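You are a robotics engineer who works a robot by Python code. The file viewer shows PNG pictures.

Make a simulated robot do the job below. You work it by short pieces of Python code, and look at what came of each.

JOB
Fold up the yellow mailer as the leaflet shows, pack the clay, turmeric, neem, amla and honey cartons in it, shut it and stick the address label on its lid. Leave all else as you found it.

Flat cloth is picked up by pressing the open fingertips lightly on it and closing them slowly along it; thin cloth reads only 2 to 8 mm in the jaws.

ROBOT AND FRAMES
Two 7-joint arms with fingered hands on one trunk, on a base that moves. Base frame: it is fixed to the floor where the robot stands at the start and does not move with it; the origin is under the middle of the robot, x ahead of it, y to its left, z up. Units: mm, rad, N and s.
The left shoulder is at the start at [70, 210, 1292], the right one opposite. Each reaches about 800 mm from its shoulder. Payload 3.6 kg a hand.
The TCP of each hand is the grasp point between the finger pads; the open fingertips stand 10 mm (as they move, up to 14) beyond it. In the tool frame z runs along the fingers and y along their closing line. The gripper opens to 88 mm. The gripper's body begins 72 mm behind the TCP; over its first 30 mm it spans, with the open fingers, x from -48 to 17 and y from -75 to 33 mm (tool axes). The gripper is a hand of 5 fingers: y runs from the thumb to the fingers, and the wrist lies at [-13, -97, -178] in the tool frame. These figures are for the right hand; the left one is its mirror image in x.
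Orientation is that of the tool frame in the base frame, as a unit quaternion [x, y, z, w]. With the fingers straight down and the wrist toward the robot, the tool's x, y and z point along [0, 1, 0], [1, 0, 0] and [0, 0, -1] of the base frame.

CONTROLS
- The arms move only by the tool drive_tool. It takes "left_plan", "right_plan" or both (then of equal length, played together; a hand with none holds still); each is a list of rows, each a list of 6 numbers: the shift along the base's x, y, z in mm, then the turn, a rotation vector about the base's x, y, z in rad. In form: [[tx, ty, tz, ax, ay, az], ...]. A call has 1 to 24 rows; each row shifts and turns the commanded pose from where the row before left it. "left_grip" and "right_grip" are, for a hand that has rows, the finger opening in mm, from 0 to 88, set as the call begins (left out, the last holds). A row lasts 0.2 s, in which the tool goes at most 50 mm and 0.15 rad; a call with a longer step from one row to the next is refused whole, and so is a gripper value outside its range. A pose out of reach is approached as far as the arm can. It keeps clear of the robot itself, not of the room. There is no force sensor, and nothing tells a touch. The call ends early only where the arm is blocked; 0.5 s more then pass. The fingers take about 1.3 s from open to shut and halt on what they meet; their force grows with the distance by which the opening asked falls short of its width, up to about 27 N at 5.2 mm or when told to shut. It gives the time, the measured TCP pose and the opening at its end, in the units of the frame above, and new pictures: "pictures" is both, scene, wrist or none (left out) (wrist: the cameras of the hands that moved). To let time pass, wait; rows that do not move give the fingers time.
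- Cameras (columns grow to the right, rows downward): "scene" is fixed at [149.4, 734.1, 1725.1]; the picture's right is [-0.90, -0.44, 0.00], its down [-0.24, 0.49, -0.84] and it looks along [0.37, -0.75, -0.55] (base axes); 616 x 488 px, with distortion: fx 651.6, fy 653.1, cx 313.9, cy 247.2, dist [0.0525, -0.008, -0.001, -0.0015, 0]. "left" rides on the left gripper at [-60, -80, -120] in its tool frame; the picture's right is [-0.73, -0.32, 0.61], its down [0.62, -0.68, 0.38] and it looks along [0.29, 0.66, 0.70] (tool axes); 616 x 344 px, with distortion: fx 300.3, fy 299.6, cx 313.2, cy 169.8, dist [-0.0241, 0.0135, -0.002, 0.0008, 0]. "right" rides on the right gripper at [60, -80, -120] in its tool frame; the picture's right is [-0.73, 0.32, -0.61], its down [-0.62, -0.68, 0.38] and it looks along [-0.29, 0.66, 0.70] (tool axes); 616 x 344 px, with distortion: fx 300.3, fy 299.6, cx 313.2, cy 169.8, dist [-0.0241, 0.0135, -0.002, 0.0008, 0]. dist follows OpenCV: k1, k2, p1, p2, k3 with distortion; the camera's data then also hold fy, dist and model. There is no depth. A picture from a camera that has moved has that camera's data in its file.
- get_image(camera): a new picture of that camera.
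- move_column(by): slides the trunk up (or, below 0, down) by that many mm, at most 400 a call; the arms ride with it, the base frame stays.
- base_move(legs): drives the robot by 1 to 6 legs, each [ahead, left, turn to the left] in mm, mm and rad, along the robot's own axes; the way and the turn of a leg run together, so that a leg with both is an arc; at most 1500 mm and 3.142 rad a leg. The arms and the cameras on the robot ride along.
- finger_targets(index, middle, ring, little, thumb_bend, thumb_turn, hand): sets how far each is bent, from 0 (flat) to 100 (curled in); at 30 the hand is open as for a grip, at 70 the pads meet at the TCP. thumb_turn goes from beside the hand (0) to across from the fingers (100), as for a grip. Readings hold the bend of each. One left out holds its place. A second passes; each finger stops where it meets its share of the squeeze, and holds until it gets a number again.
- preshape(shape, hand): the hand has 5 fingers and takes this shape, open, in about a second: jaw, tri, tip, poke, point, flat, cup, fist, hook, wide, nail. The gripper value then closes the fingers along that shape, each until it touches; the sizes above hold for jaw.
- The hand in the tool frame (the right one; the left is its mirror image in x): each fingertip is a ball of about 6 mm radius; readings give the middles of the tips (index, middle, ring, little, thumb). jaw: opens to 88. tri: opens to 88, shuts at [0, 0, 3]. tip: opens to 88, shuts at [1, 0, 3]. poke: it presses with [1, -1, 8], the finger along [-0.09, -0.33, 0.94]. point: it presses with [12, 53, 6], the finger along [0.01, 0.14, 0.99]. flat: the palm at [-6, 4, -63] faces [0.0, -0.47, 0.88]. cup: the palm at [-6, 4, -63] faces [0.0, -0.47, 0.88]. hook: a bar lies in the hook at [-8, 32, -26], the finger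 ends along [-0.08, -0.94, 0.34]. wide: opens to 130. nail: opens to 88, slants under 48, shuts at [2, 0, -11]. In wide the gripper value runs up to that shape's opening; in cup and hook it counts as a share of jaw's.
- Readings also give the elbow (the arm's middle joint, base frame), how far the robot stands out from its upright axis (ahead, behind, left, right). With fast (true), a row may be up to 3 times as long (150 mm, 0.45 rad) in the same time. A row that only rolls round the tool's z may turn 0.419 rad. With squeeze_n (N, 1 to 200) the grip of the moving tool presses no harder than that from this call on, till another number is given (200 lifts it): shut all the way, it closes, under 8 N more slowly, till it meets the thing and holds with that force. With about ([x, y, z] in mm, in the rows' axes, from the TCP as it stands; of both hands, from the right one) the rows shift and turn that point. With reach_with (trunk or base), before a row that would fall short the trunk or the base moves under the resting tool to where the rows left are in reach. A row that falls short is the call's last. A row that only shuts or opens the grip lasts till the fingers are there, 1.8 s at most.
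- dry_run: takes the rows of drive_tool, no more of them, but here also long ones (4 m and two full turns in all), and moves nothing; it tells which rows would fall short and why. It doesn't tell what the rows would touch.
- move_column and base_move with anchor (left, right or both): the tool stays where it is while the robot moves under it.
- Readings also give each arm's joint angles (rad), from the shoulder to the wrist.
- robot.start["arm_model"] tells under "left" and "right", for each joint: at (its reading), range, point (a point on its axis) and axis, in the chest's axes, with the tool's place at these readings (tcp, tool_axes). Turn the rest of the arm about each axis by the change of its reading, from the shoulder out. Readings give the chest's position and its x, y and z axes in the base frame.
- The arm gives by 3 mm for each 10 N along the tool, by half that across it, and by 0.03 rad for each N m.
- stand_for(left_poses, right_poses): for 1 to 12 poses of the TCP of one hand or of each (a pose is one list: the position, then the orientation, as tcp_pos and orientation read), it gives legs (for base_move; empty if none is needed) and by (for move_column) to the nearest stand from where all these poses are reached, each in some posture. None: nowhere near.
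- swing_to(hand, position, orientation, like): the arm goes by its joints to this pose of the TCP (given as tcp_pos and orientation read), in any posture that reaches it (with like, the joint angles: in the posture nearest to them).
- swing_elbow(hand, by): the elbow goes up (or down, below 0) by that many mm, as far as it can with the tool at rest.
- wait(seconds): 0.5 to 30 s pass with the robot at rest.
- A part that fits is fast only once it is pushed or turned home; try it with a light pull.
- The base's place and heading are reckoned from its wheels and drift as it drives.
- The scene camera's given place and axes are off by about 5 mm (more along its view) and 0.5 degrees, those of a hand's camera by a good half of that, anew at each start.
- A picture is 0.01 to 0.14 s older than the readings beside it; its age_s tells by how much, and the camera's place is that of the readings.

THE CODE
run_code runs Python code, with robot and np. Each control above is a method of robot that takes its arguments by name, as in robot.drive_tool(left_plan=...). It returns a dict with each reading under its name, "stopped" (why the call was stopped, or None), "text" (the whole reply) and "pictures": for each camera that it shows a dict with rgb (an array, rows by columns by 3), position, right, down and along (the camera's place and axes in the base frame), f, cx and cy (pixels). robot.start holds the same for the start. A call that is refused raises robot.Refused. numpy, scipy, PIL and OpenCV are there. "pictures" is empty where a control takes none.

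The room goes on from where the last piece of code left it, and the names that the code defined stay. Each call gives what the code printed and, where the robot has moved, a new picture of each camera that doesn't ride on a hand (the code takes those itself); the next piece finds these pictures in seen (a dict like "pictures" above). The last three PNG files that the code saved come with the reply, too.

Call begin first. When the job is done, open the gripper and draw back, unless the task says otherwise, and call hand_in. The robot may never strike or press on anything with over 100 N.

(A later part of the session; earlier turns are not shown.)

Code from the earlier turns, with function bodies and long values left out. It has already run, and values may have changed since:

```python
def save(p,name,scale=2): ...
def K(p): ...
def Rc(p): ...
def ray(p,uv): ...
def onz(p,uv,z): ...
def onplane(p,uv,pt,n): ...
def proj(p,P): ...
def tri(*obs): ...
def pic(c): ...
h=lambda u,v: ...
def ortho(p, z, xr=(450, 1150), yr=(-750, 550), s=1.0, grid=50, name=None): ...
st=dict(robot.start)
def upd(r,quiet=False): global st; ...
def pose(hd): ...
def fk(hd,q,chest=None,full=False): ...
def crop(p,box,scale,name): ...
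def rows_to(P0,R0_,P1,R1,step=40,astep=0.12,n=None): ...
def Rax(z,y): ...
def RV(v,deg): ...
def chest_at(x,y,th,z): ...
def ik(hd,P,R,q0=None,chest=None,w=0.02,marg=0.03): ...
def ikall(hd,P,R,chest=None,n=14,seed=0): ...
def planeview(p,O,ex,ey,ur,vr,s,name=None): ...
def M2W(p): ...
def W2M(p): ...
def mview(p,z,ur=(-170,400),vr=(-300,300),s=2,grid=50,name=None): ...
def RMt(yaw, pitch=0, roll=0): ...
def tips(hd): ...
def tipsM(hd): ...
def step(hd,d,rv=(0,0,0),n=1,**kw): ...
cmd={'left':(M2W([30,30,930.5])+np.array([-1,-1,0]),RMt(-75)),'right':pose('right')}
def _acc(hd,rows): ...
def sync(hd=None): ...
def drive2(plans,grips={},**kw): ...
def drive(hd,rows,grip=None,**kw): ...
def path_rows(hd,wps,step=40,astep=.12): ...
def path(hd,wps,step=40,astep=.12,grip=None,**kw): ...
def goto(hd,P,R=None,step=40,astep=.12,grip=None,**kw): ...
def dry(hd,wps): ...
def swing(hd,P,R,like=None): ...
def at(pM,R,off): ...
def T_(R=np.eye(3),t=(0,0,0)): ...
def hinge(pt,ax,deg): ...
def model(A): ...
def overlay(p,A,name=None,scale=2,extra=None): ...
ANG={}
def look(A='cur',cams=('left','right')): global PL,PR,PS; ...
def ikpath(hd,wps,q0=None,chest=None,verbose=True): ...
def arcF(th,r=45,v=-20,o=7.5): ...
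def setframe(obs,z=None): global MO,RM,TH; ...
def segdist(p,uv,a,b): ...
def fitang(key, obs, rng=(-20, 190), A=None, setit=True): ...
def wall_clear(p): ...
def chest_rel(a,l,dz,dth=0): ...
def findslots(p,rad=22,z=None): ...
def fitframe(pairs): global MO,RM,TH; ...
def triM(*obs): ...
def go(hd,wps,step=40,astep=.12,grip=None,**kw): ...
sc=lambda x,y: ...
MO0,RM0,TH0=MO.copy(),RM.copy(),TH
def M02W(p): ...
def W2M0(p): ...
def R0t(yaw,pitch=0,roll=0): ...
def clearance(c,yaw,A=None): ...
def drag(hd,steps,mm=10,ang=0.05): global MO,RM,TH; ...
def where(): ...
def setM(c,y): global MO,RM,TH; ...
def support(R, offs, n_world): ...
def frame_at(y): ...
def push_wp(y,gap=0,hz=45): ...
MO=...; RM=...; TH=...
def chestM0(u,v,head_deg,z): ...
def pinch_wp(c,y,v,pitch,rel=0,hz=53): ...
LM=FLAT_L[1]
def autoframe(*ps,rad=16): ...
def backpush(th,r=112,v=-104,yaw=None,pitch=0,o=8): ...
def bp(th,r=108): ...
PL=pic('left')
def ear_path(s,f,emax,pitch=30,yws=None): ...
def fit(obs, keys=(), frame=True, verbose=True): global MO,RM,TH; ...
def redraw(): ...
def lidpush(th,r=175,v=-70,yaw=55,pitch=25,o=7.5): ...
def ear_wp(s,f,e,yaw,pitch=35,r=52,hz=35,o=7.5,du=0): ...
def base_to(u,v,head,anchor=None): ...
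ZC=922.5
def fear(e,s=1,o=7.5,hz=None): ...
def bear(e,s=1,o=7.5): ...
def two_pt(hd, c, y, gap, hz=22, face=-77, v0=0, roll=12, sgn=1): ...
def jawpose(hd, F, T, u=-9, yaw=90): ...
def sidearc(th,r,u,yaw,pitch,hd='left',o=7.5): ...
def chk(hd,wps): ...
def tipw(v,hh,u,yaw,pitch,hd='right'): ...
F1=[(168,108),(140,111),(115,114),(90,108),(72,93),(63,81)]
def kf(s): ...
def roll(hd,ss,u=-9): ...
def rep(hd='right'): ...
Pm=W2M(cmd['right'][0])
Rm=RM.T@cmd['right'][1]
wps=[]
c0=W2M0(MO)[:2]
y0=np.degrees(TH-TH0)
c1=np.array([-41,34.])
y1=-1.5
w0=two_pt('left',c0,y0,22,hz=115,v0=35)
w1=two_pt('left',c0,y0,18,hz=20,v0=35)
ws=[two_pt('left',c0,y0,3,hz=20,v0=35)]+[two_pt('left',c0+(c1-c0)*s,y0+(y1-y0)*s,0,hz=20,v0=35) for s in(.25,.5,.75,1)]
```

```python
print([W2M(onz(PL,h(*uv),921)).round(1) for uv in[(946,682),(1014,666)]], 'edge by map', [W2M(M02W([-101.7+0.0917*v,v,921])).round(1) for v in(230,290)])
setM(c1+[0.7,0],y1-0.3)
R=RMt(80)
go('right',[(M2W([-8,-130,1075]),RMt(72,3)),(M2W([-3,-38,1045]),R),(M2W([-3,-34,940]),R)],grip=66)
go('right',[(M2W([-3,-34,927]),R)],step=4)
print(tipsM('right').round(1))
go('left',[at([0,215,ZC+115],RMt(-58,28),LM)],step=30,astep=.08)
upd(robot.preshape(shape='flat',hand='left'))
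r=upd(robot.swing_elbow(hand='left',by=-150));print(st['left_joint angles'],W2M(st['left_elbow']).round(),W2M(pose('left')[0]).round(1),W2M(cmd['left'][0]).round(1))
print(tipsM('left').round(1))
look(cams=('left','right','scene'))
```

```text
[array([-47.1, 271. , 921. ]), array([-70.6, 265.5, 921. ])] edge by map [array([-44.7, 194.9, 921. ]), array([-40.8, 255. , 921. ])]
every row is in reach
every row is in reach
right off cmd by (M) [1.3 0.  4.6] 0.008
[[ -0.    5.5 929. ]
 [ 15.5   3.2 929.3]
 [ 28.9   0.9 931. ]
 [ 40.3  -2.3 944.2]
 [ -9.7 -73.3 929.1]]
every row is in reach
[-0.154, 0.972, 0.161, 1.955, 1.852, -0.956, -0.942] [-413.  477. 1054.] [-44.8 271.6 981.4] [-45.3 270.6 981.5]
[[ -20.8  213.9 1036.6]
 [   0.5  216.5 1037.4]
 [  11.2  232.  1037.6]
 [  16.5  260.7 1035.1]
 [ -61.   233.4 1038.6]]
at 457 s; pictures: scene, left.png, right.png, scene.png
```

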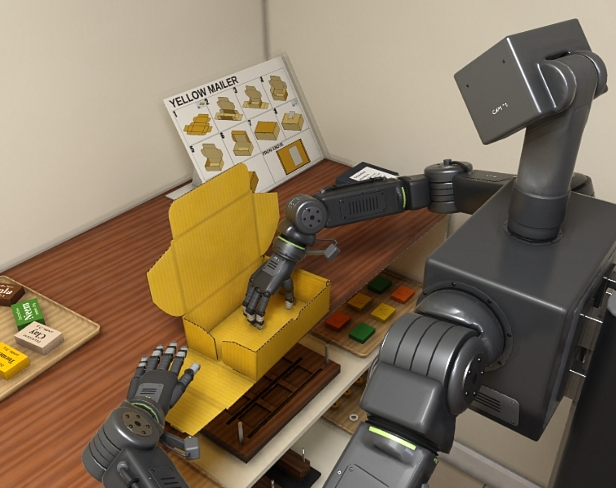

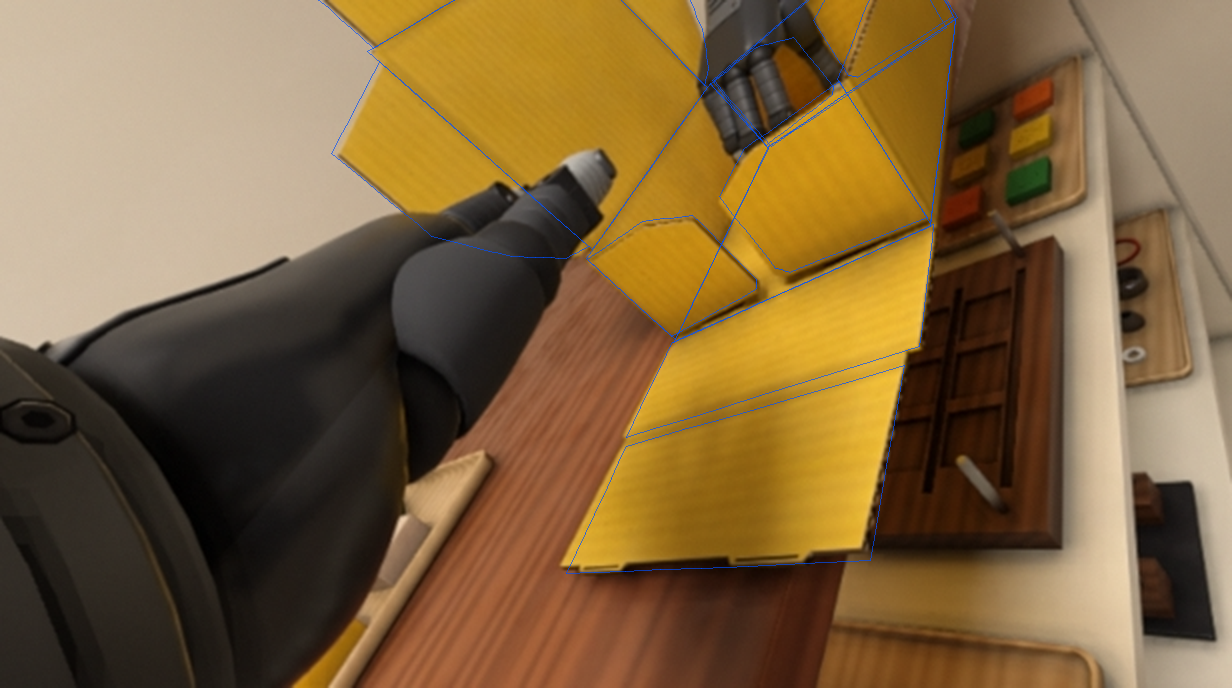

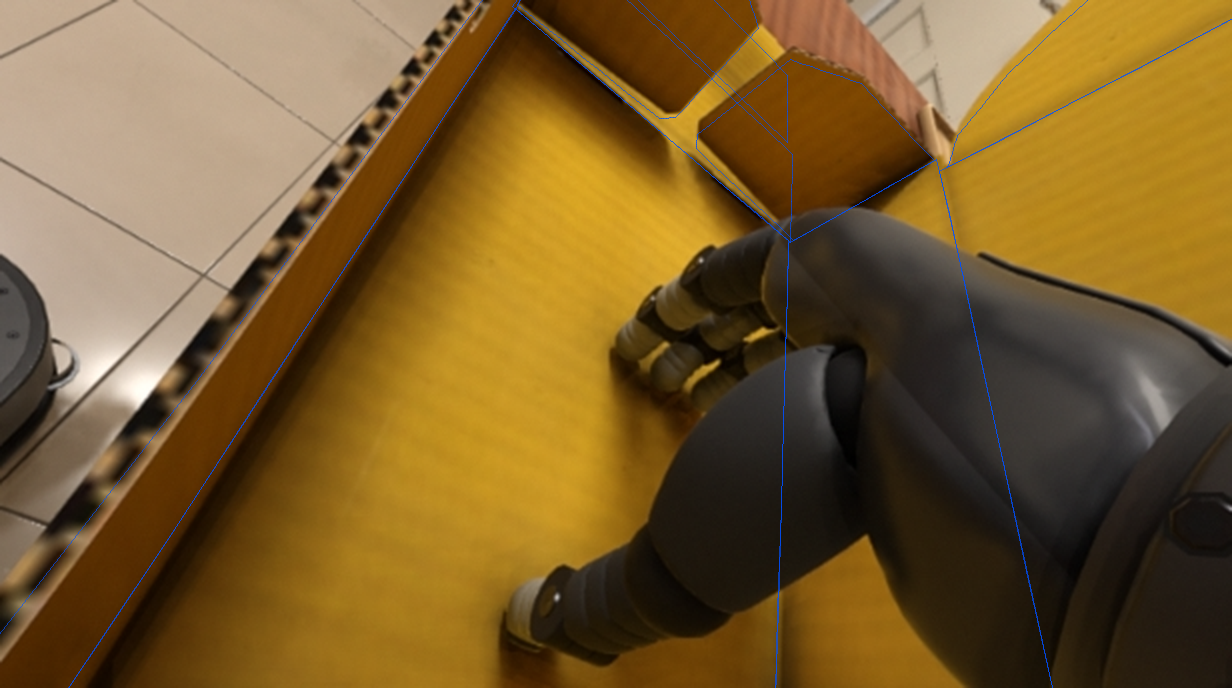

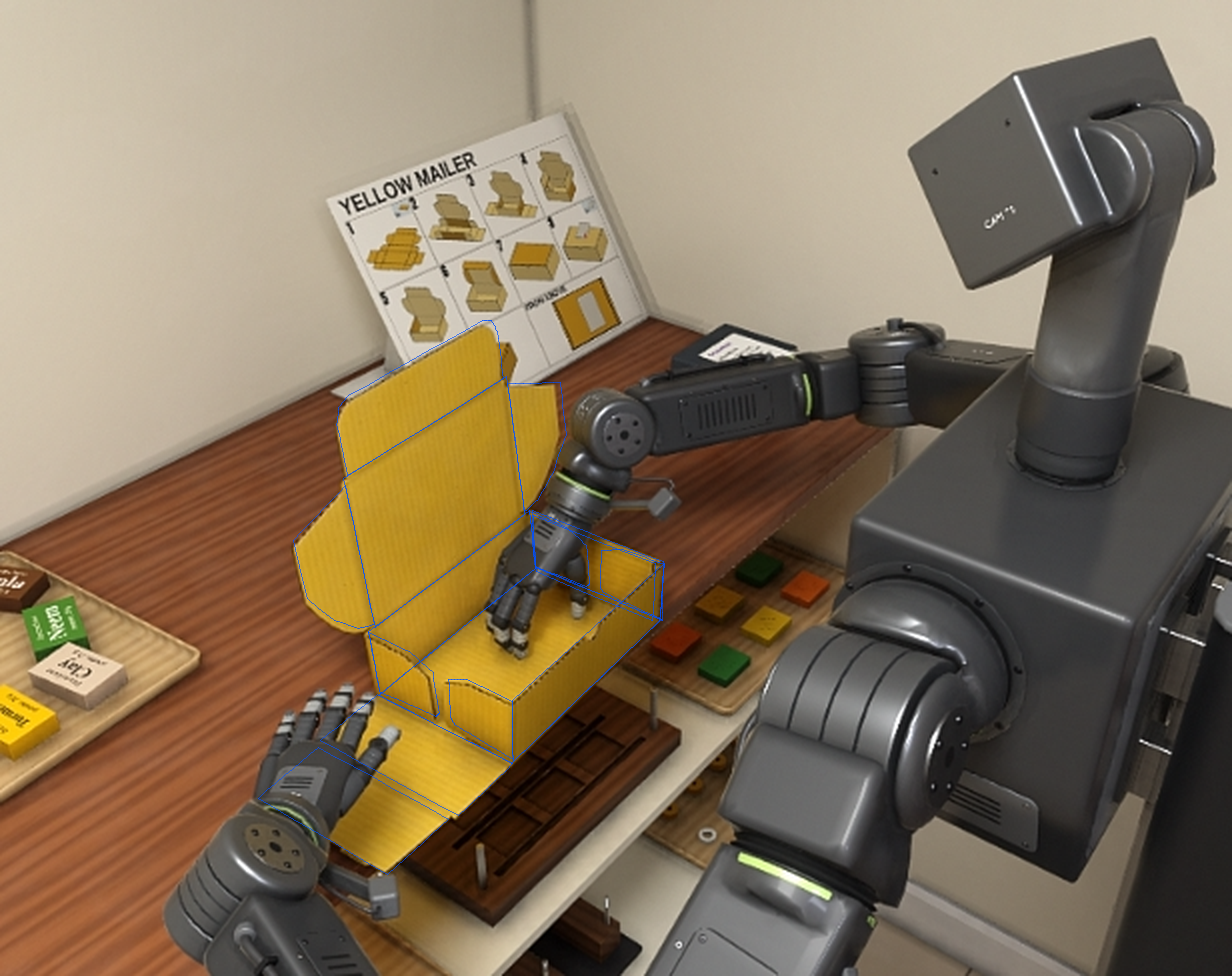

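```python
Ra=RMt(-40,30)
pre=[at([-60,205,ZC+45],RMt(-50,30),LM),at([-92,215,ZC+15],RMt(-44,30),LM),at([-92,215,ZC-20],Ra,LM)]
go('left',pre,step=20,astep=.08);print(st['left_joint angles'],W2M(st['left_elbow']).round())
go('left',[at([-63,215,ZC-19],Ra,LM)],step=10);print(tipsM('left').round(1))
go('left',[sidearc(7,98,-63,40,30),sidearc(14,99,-61,42,30),sidearc(25,102,-58,47,30),sidearc(45,108,-52,58,28)],step=10,astep=.06)
print(tipsM('left').round(1),st['left_joint angles'],W2M(st['left_elbow']).round(),W2M(pose('right')[0]).round(1))
ANG['SL']=41;ANG['IL']=15
look(cams=('left','right','scene'))
```

```text
every row is in reach
[-0.698, 0.543, 0.255, 2.096, 1.627, -0.627, -1.203] [-558.  391. 1009.]
every row is in reach
[[ -81.5  206.6  901.8]
 [ -62.2  215.8  902.9]
 [ -56.9  233.9  902.8]
 [ -60.8  262.7  899.6]
 [-125.9  212.5  902.3]]
every row is in reach
[[ -71.9  197.8  993.9]
 [ -53.1  198.8  994.2]
 [ -41.4  215.7  993.9]
 [ -37.2  243.2  994.1]
 [-113.6  216.5  994.7]] [-0.415, 0.866, 0.255, 2.077, 1.787, -0.894, -1.03] [-466.  463. 1039.] [ -2.8 -35.2 932. ]
at 465 s; pictures: scene, left.png, right.png, scene.png
```

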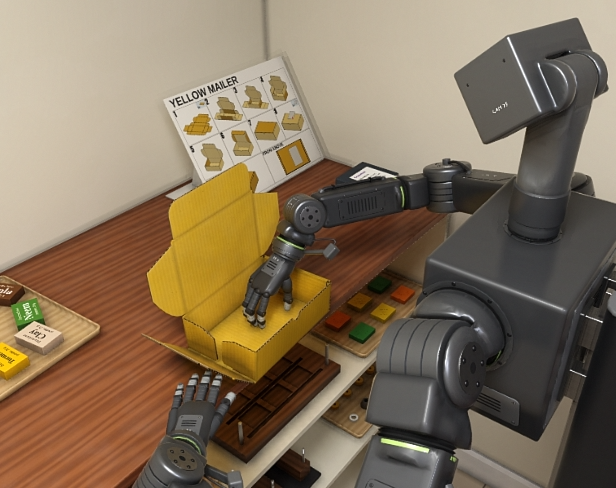

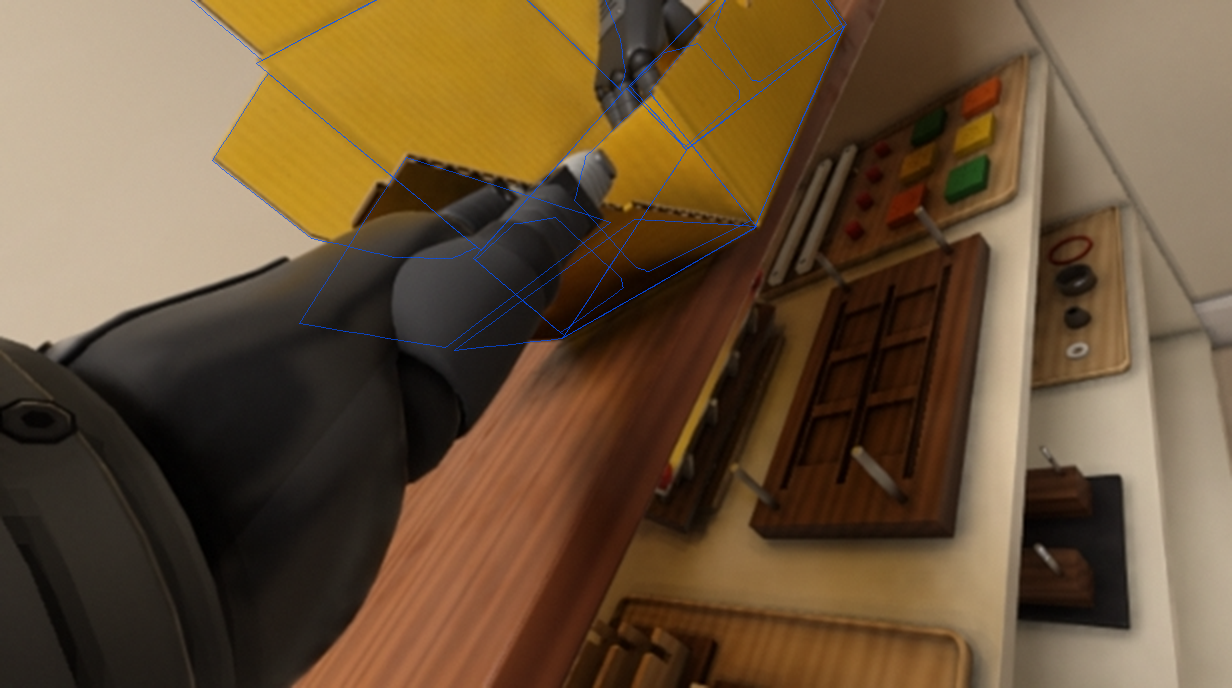

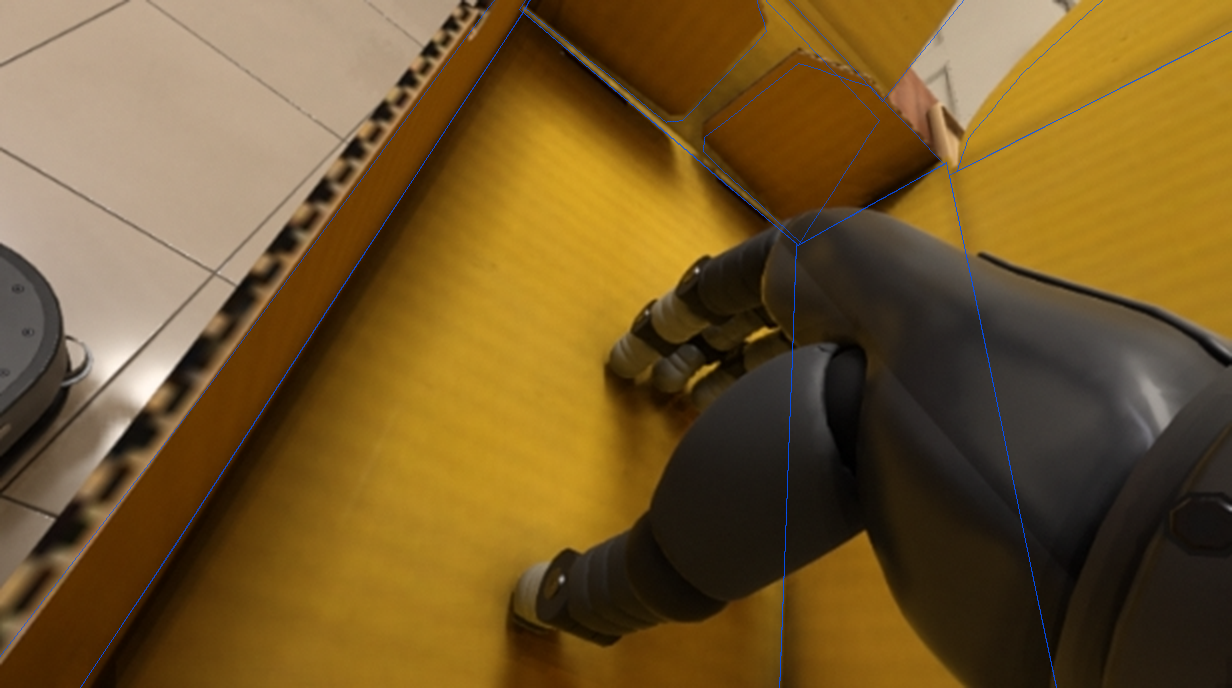

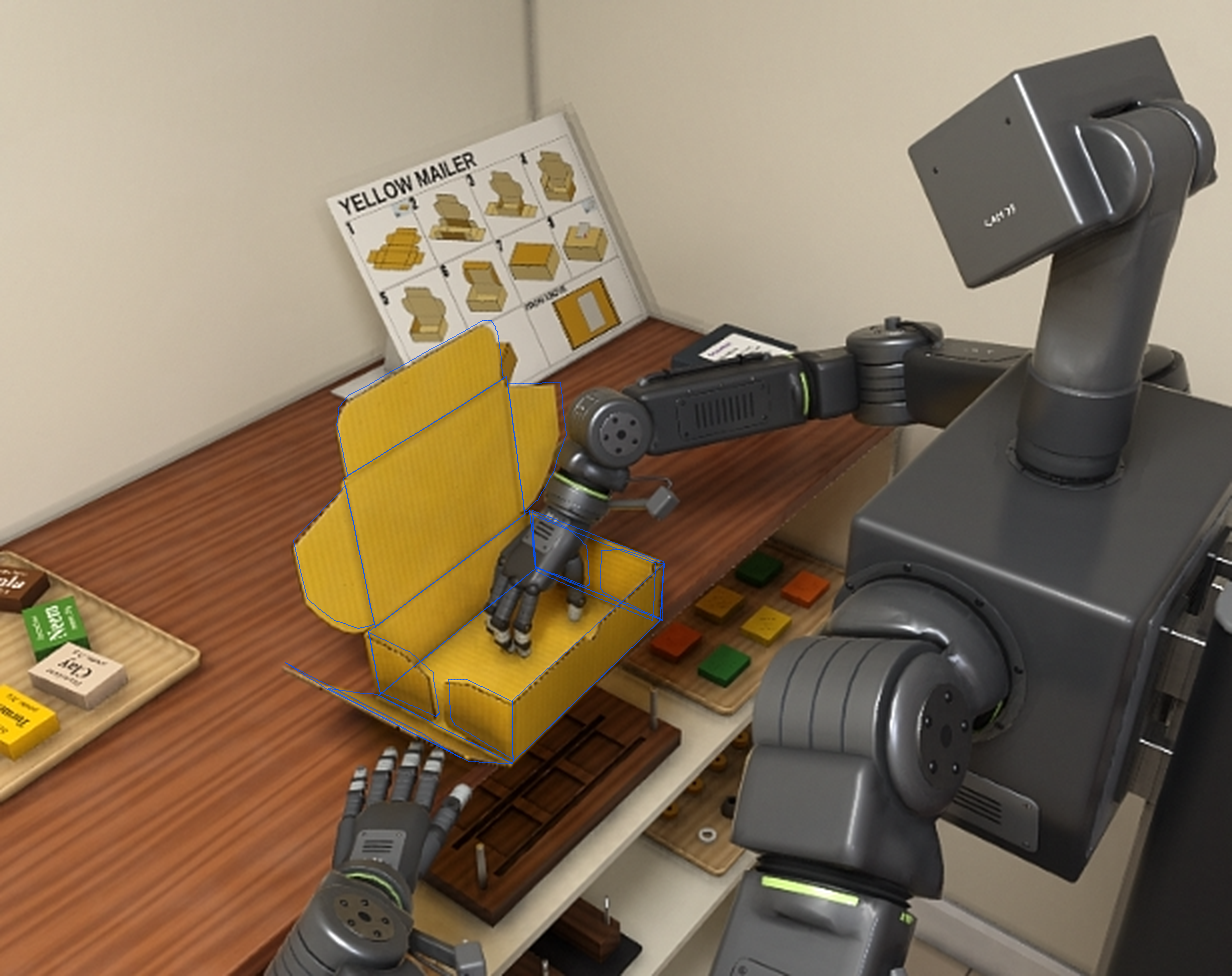

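```python
go('left',[sidearc(65,112,-42,66,24),sidearc(85,114,-34,72,20),sidearc(100,114,-30,75,16)],step=12,astep=.06)
print(tipsM('left').round(1),st['left_joint angles'],W2M(st['left_elbow']).round())
ANG['SL']=85;ANG['IL']=35
look(cams=('right','scene'))
```

```text
every row is in reach
[[ -51.7  110.1 1038.8]
 [ -30.9  105.  1039.7]
 [ -16.3  118.8 1038.3]
 [  -3.3  143.5 1044.8]
 [ -84.8  139.6 1047.1]] [0.307, 0.956, -0.274, 2.044, 1.66, -1.169, -0.717] [-329.  460. 1058.]
at 468 s; pictures: scene, right.png, scene.png
```

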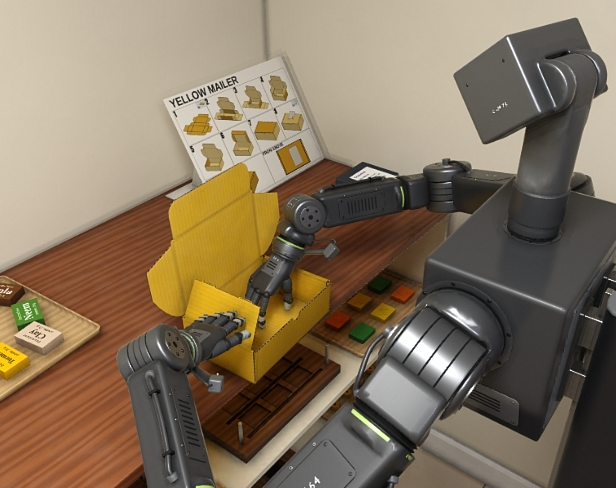

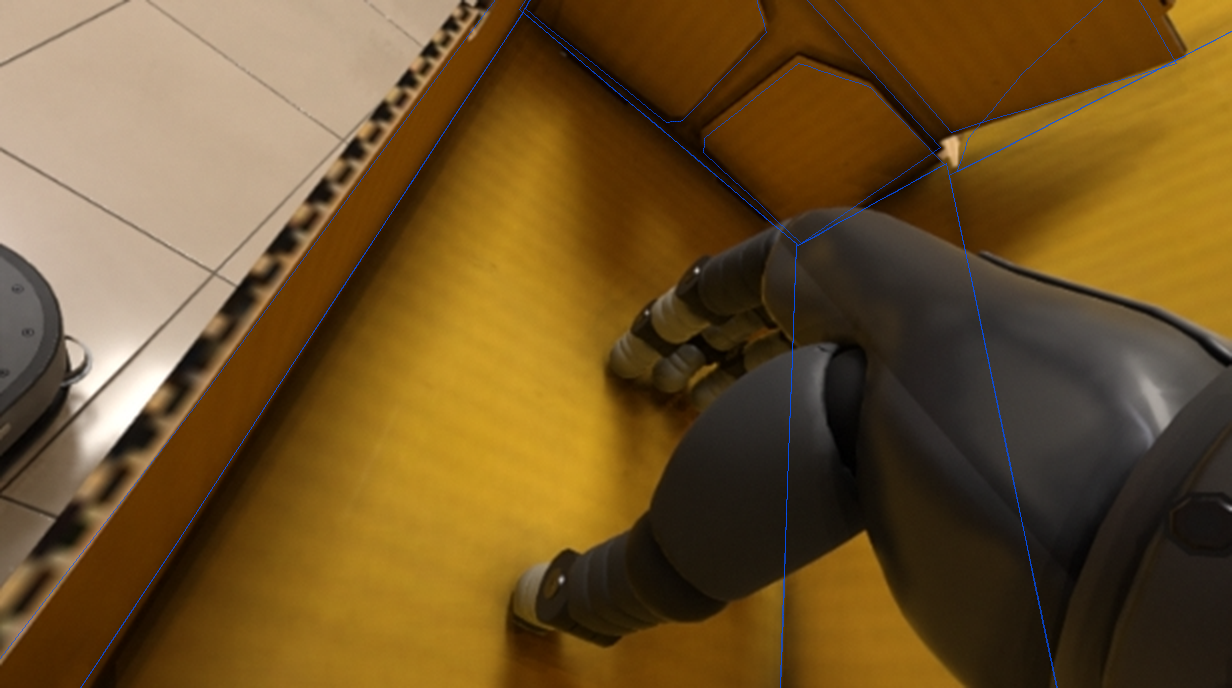

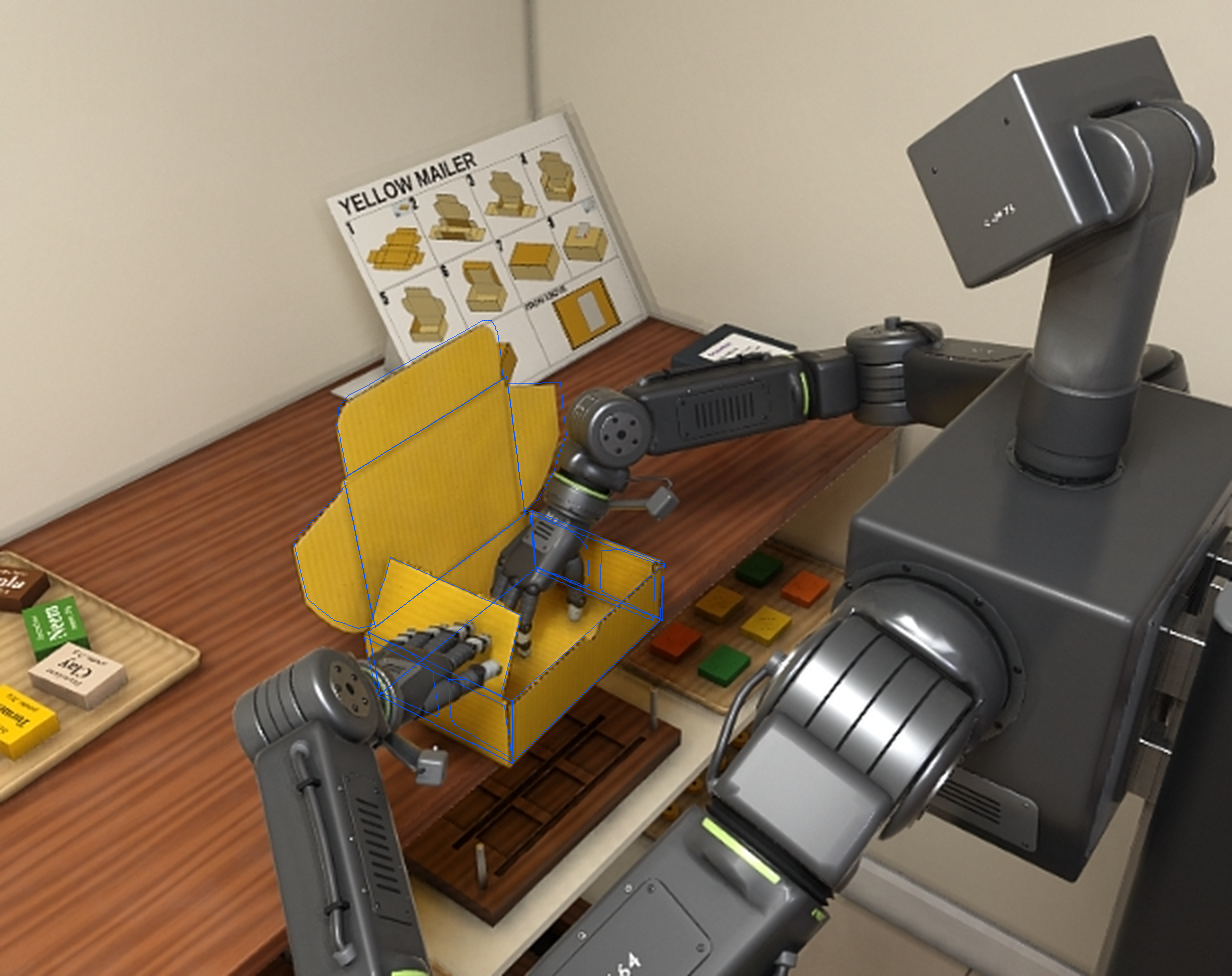

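```python
L='left'
go(L,[tipw(88,108,-26,78,12,L),tipw(73,97,-22,80,8,L),tipw(64,83,-20,80,4,L),tipw(62,74,-20,80,2,L)],step=8,astep=.06)
ANG['SL']=88;ANG['IL']=95
PR=pic('right');overlay(PR,ANG,'c1.png')
go(L,[tipw(66,88,-20,80,4,L),tipw(78,104,-20,80,8,L),tipw(105,120,-20,80,14,L),tipw(150,120,-20,78,20,L),tipw(200,112,-22,76,24,L),tipw(225,115,-24,74,24,L)],step=12,astep=.06)
upd(robot.preshape(shape='jaw',hand=L))
step(L,[0,0,0],n=5,grip=66,squeeze_n=200)
print(tipsM(L).round(1),st['left_joint angles'],W2M(st['left_elbow']).round(),st['left_fingertips'])
ANG['SL']=60;ANG['IL']=55
look(cams=('left','scene'))
```

```text
every row is in reach
every row is in reach
[[ -46.9  258.  1000.2]
 [ -33.2  262.2 1000.8]
 [ -19.9  266.5 1004. ]
 [  -9.3  273.4 1014. ]
 [ -61.9  328.7  968.5]] [0.162, 1.321, -0.318, 1.765, 2.328, -1.016, -1.351] [-369.  512. 1144.] [[-5.1, 38.6, 3.6], [9.3, 38.6, 2.9], [23.2, 39.5, -0.3], [35.3, 40.2, -11.0], [0.1, -40.2, 3.3]]
at 477 s; pictures: scene, c1.png, left.png, scene.png
```

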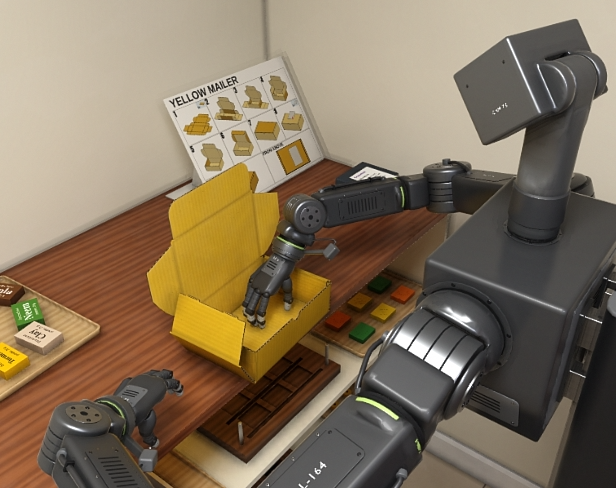

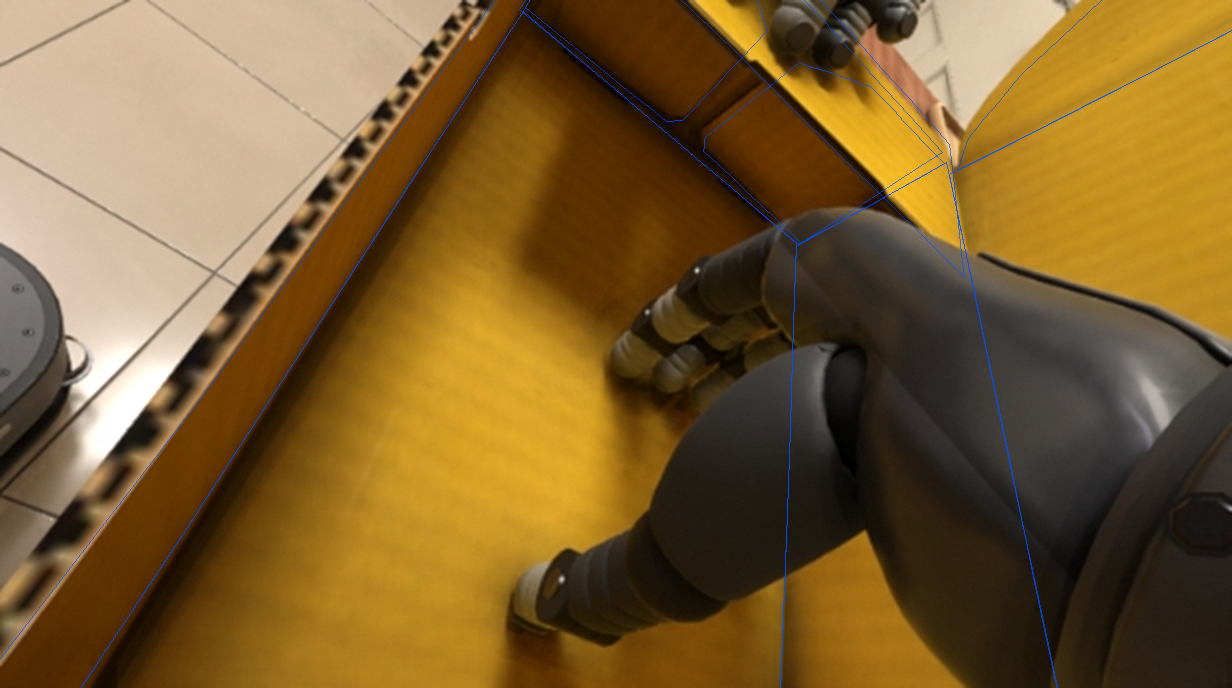

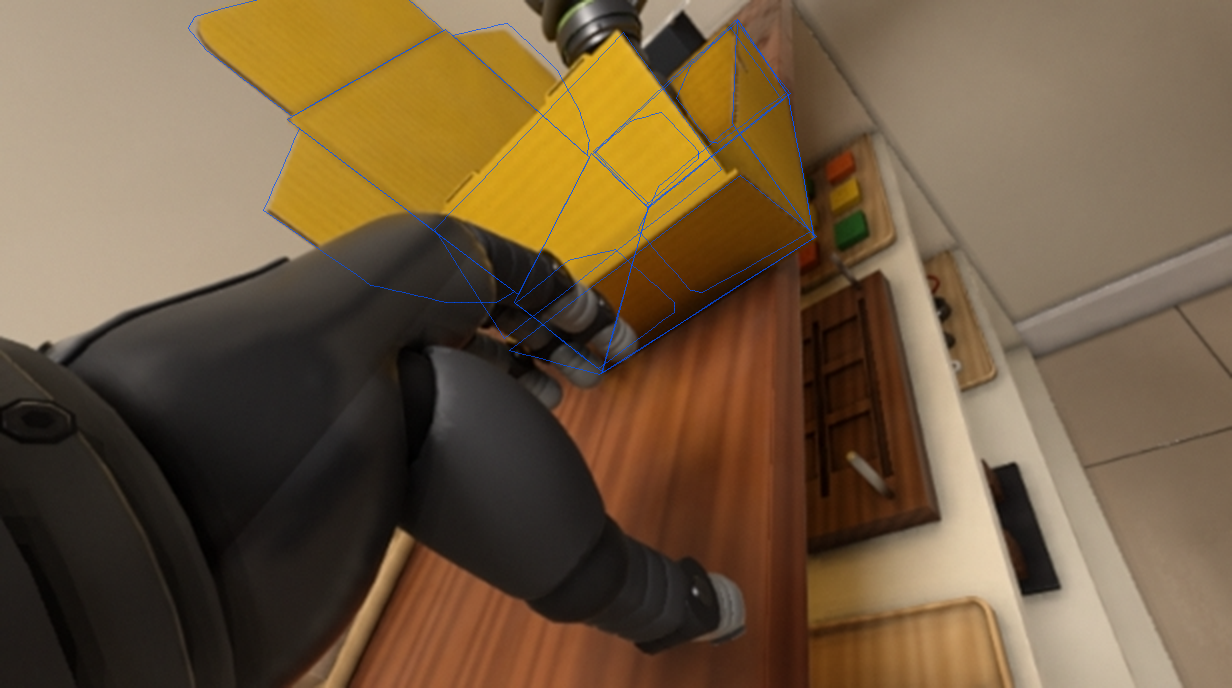

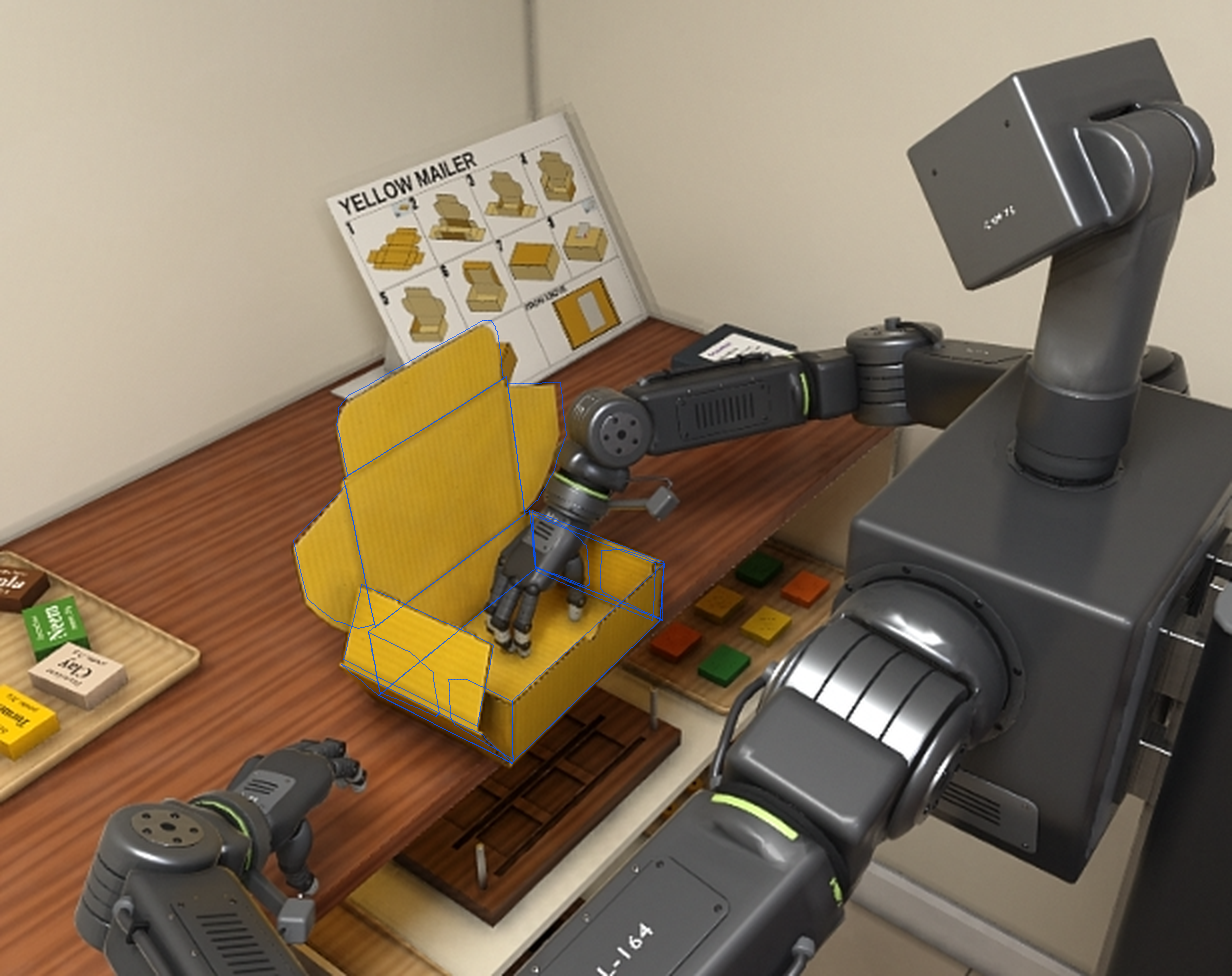

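```python
yaws=[84,86,88,90,90,90]
wps=[jawpose(L,F,(F[0]+65.5,F[1]-45),yaw=y)[0] for F,y in zip(F1,yaws)]
chk(L,wps[::2])
go(L,wps[:1],step=25,astep=.08)
go(L,wps[1:],step=9,astep=.06);rep(L)
KF=np.array([(63,81,129,36),(63.3,61.6,129,34),(69.4,45.8,129,32),(80.5,34,129,31),(91.4,32,128.5,32),(103.5,34,127.5,34)],float)
roll(L,[0.5,1,1.5,2,2.4])
ANG['SL']=89;ANG['IL']=140
look(cams=('left','right','scene'))
```

```text
[ 0.54  0.96 -0.5   1.61  2.22 -1.18 -1.28] 0.0 0.0 elb [-296.  462. 1076.] wr [ -15.  383. 1101.] wall 1125 1063
[ 0.63  0.86 -0.58  1.64  2.14 -1.17 -1.2 ] 0.0 0.0 elb [-271.  439. 1067.] wr [  -3.  330. 1107.] wall 1105 1011
[ 0.65  0.77 -0.65  1.62  2.07 -1.13 -1.2 ] 0.0 0.0 elb [-257.  416. 1051.] wr [   4.  287. 1086.] wall 1082 968
every row is in reach
every row is in reach
67.3 idx [-15.1  63.   80.1] mid [-1.9 62.9 81.2] th [ -9.9 127.9  35.4] off [-1.  -0.1  0.9]
0.5 61.7 56.9 mid [ 0.6 64.5 70.3] th [ -9.  126.8  36.4]
1 57.8 57.4 mid [ 0.8 63.9 62.2] th [ -9.1 130.   34.5]
1.5 52.5 49.4 mid [-1.  66.5 52.9] th [ -9.7 125.8  33.6]
2 47.7 45.1 mid [ 0.6 69.9 46.2] th [ -8.9 126.7  33.3]
2.4 42.5 40.9 mid [ 0.8 75.9 40.5] th [ -8.9 125.9  32.8]
at 487 s; pictures: scene, left.png, right.png, scene.png
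```

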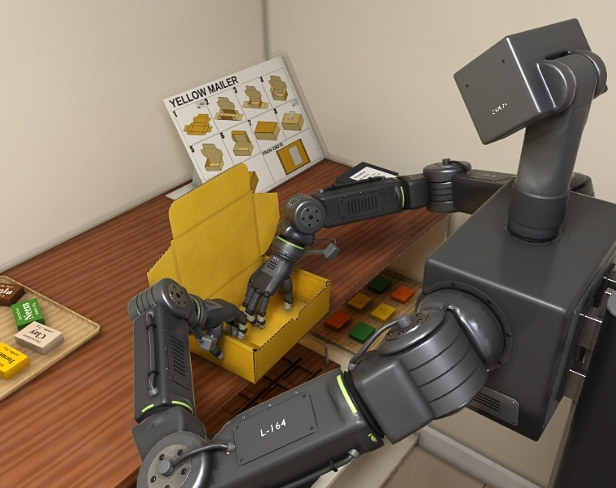

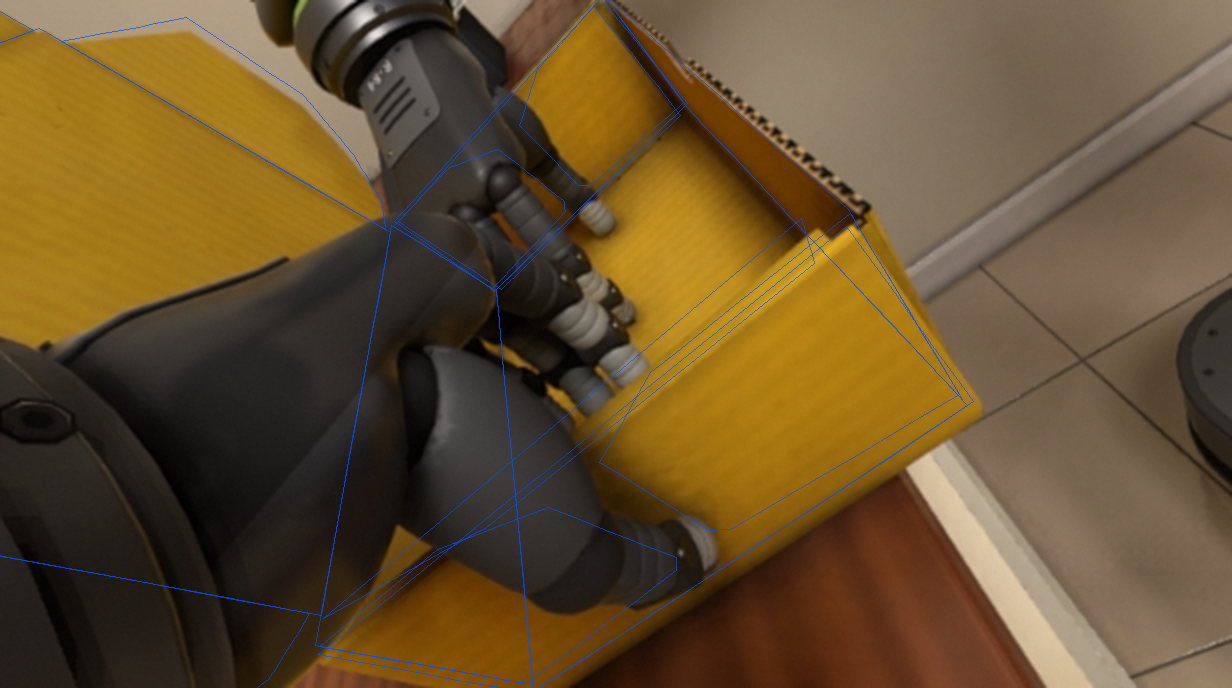

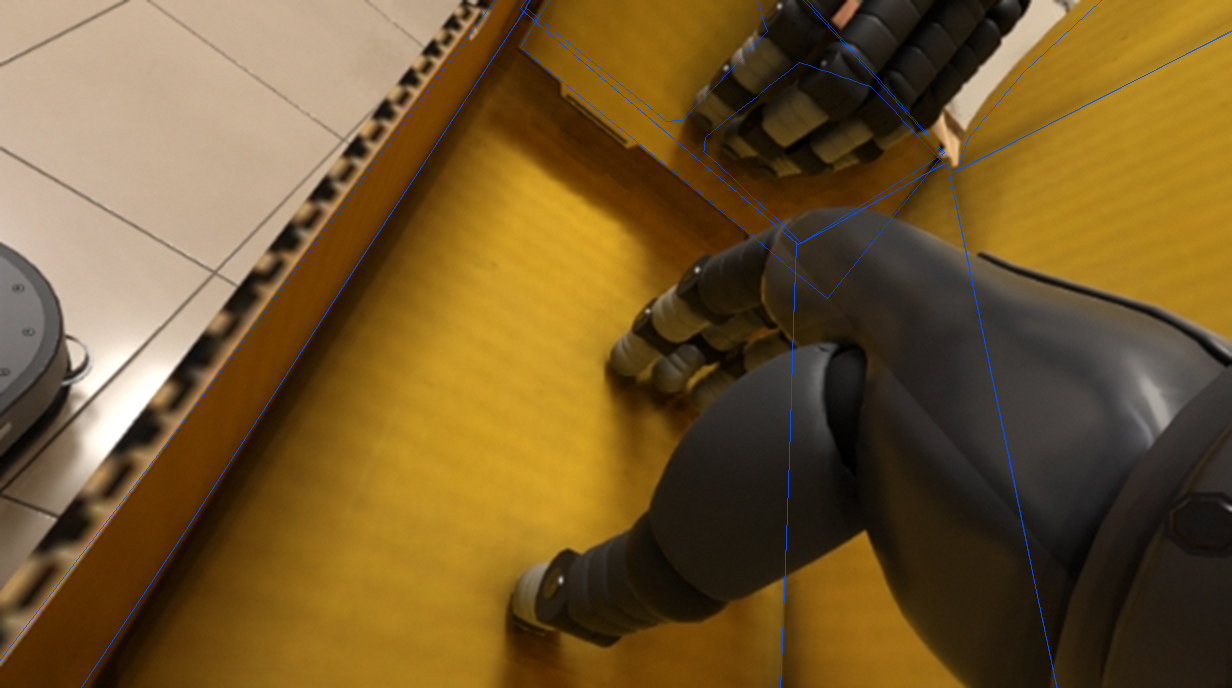

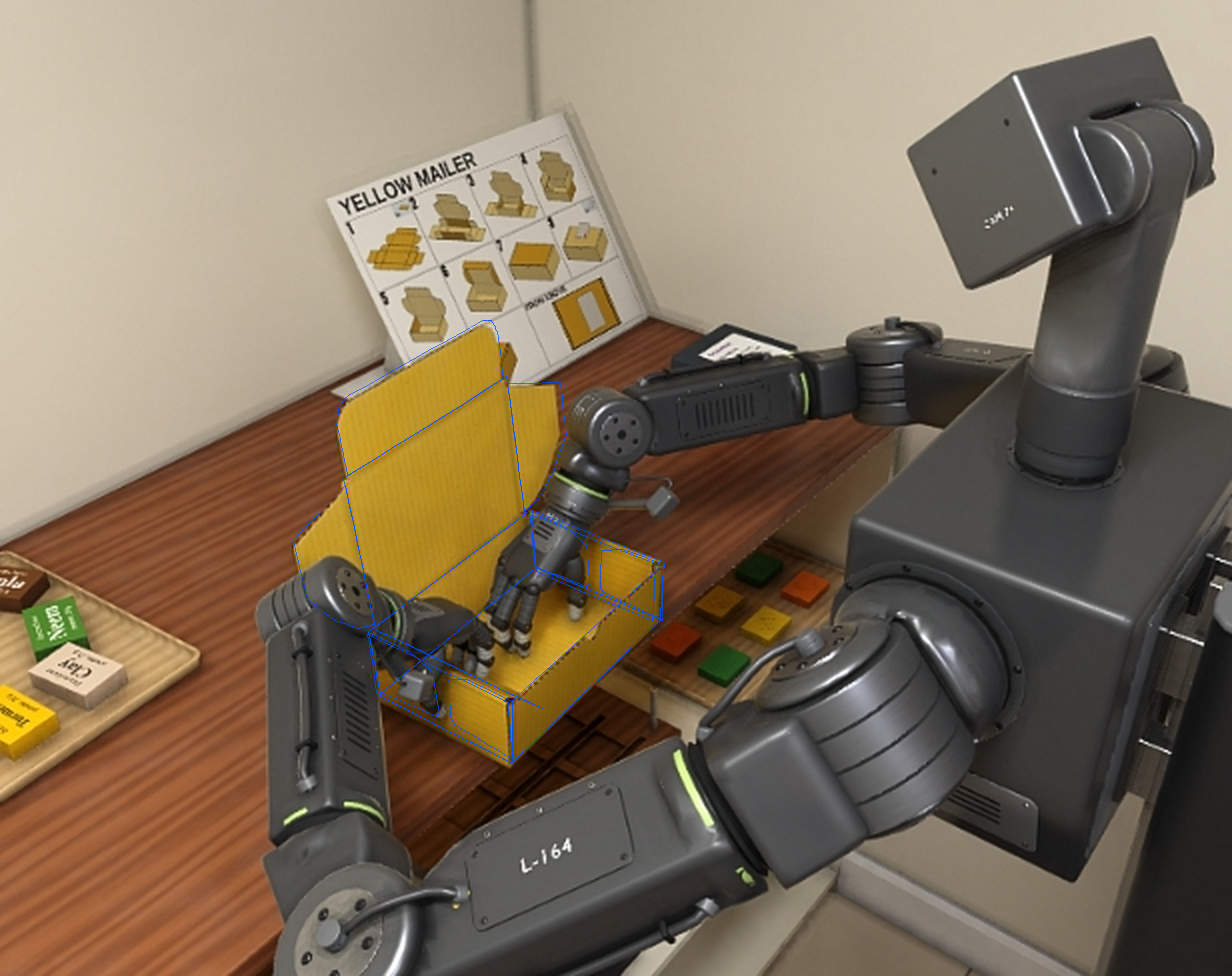

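```python
roll(L,[2.8,3.2,3.6,4.0,4.35,4.7,5.0]);rep(L)
step(L,RM@np.array([0,1.0,0.5]),n=3,grip=6);rep(L)
step(L,RM@np.array([0,0.5,0]),n=3,grip=2);rep(L)
ANG['SL']=90;ANG['IL']=180
look(cams=('right',));crop(PR,(230,0,490,150),5,'c1.png')
```

```text
2.8 37.5 32.8 mid [ 0.8 82.8 35.8] th [ -8.5 126.9  32.8]
3.2 32.8 32.3 mid [ 0.2 81.8 34.4] th [ -8.4 127.8  32.5]
3.6 28.2 24.6 mid [ 1.1 92.3 32.3] th [ -8.4 123.6  31.3]
4.0 23.6 25.5 mid [-0.1 91.4 30.5] th [ -9.3 127.8  31.4]
4.35 19.0 18.5 mid [-0.9 96.9 32.6] th [ -9.8 127.2  33.6]
4.7 14.4 16.2 mid [-0.  97.1 32.5] th [ -8.8 127.   33. ]
5.0 10.5 14.3 mid [ 0.3 97.1 32. ] th [ -8.7 125.9  33.1]
14.3 idx [-13.1  97.1  32.3] mid [ 0.3 97.1 32. ] th [ -8.7 125.9  33.1] off [-0.8 -2.5 -1. ]
12.5 idx [-17.6 102.5  31.1] mid [  0.3 100.7  33.3] th [-10.1 127.4  33.6] off [ 0.3 -1.5 -0.8]
11.4 idx [-11.1 106.7  31.6] mid [  0.4 105.5  34.3] th [ -8.8 125.9  33.5] off [-0.8 -0.5 -2.2]
at 494 s; pictures: scene, right.png, c1.png
```

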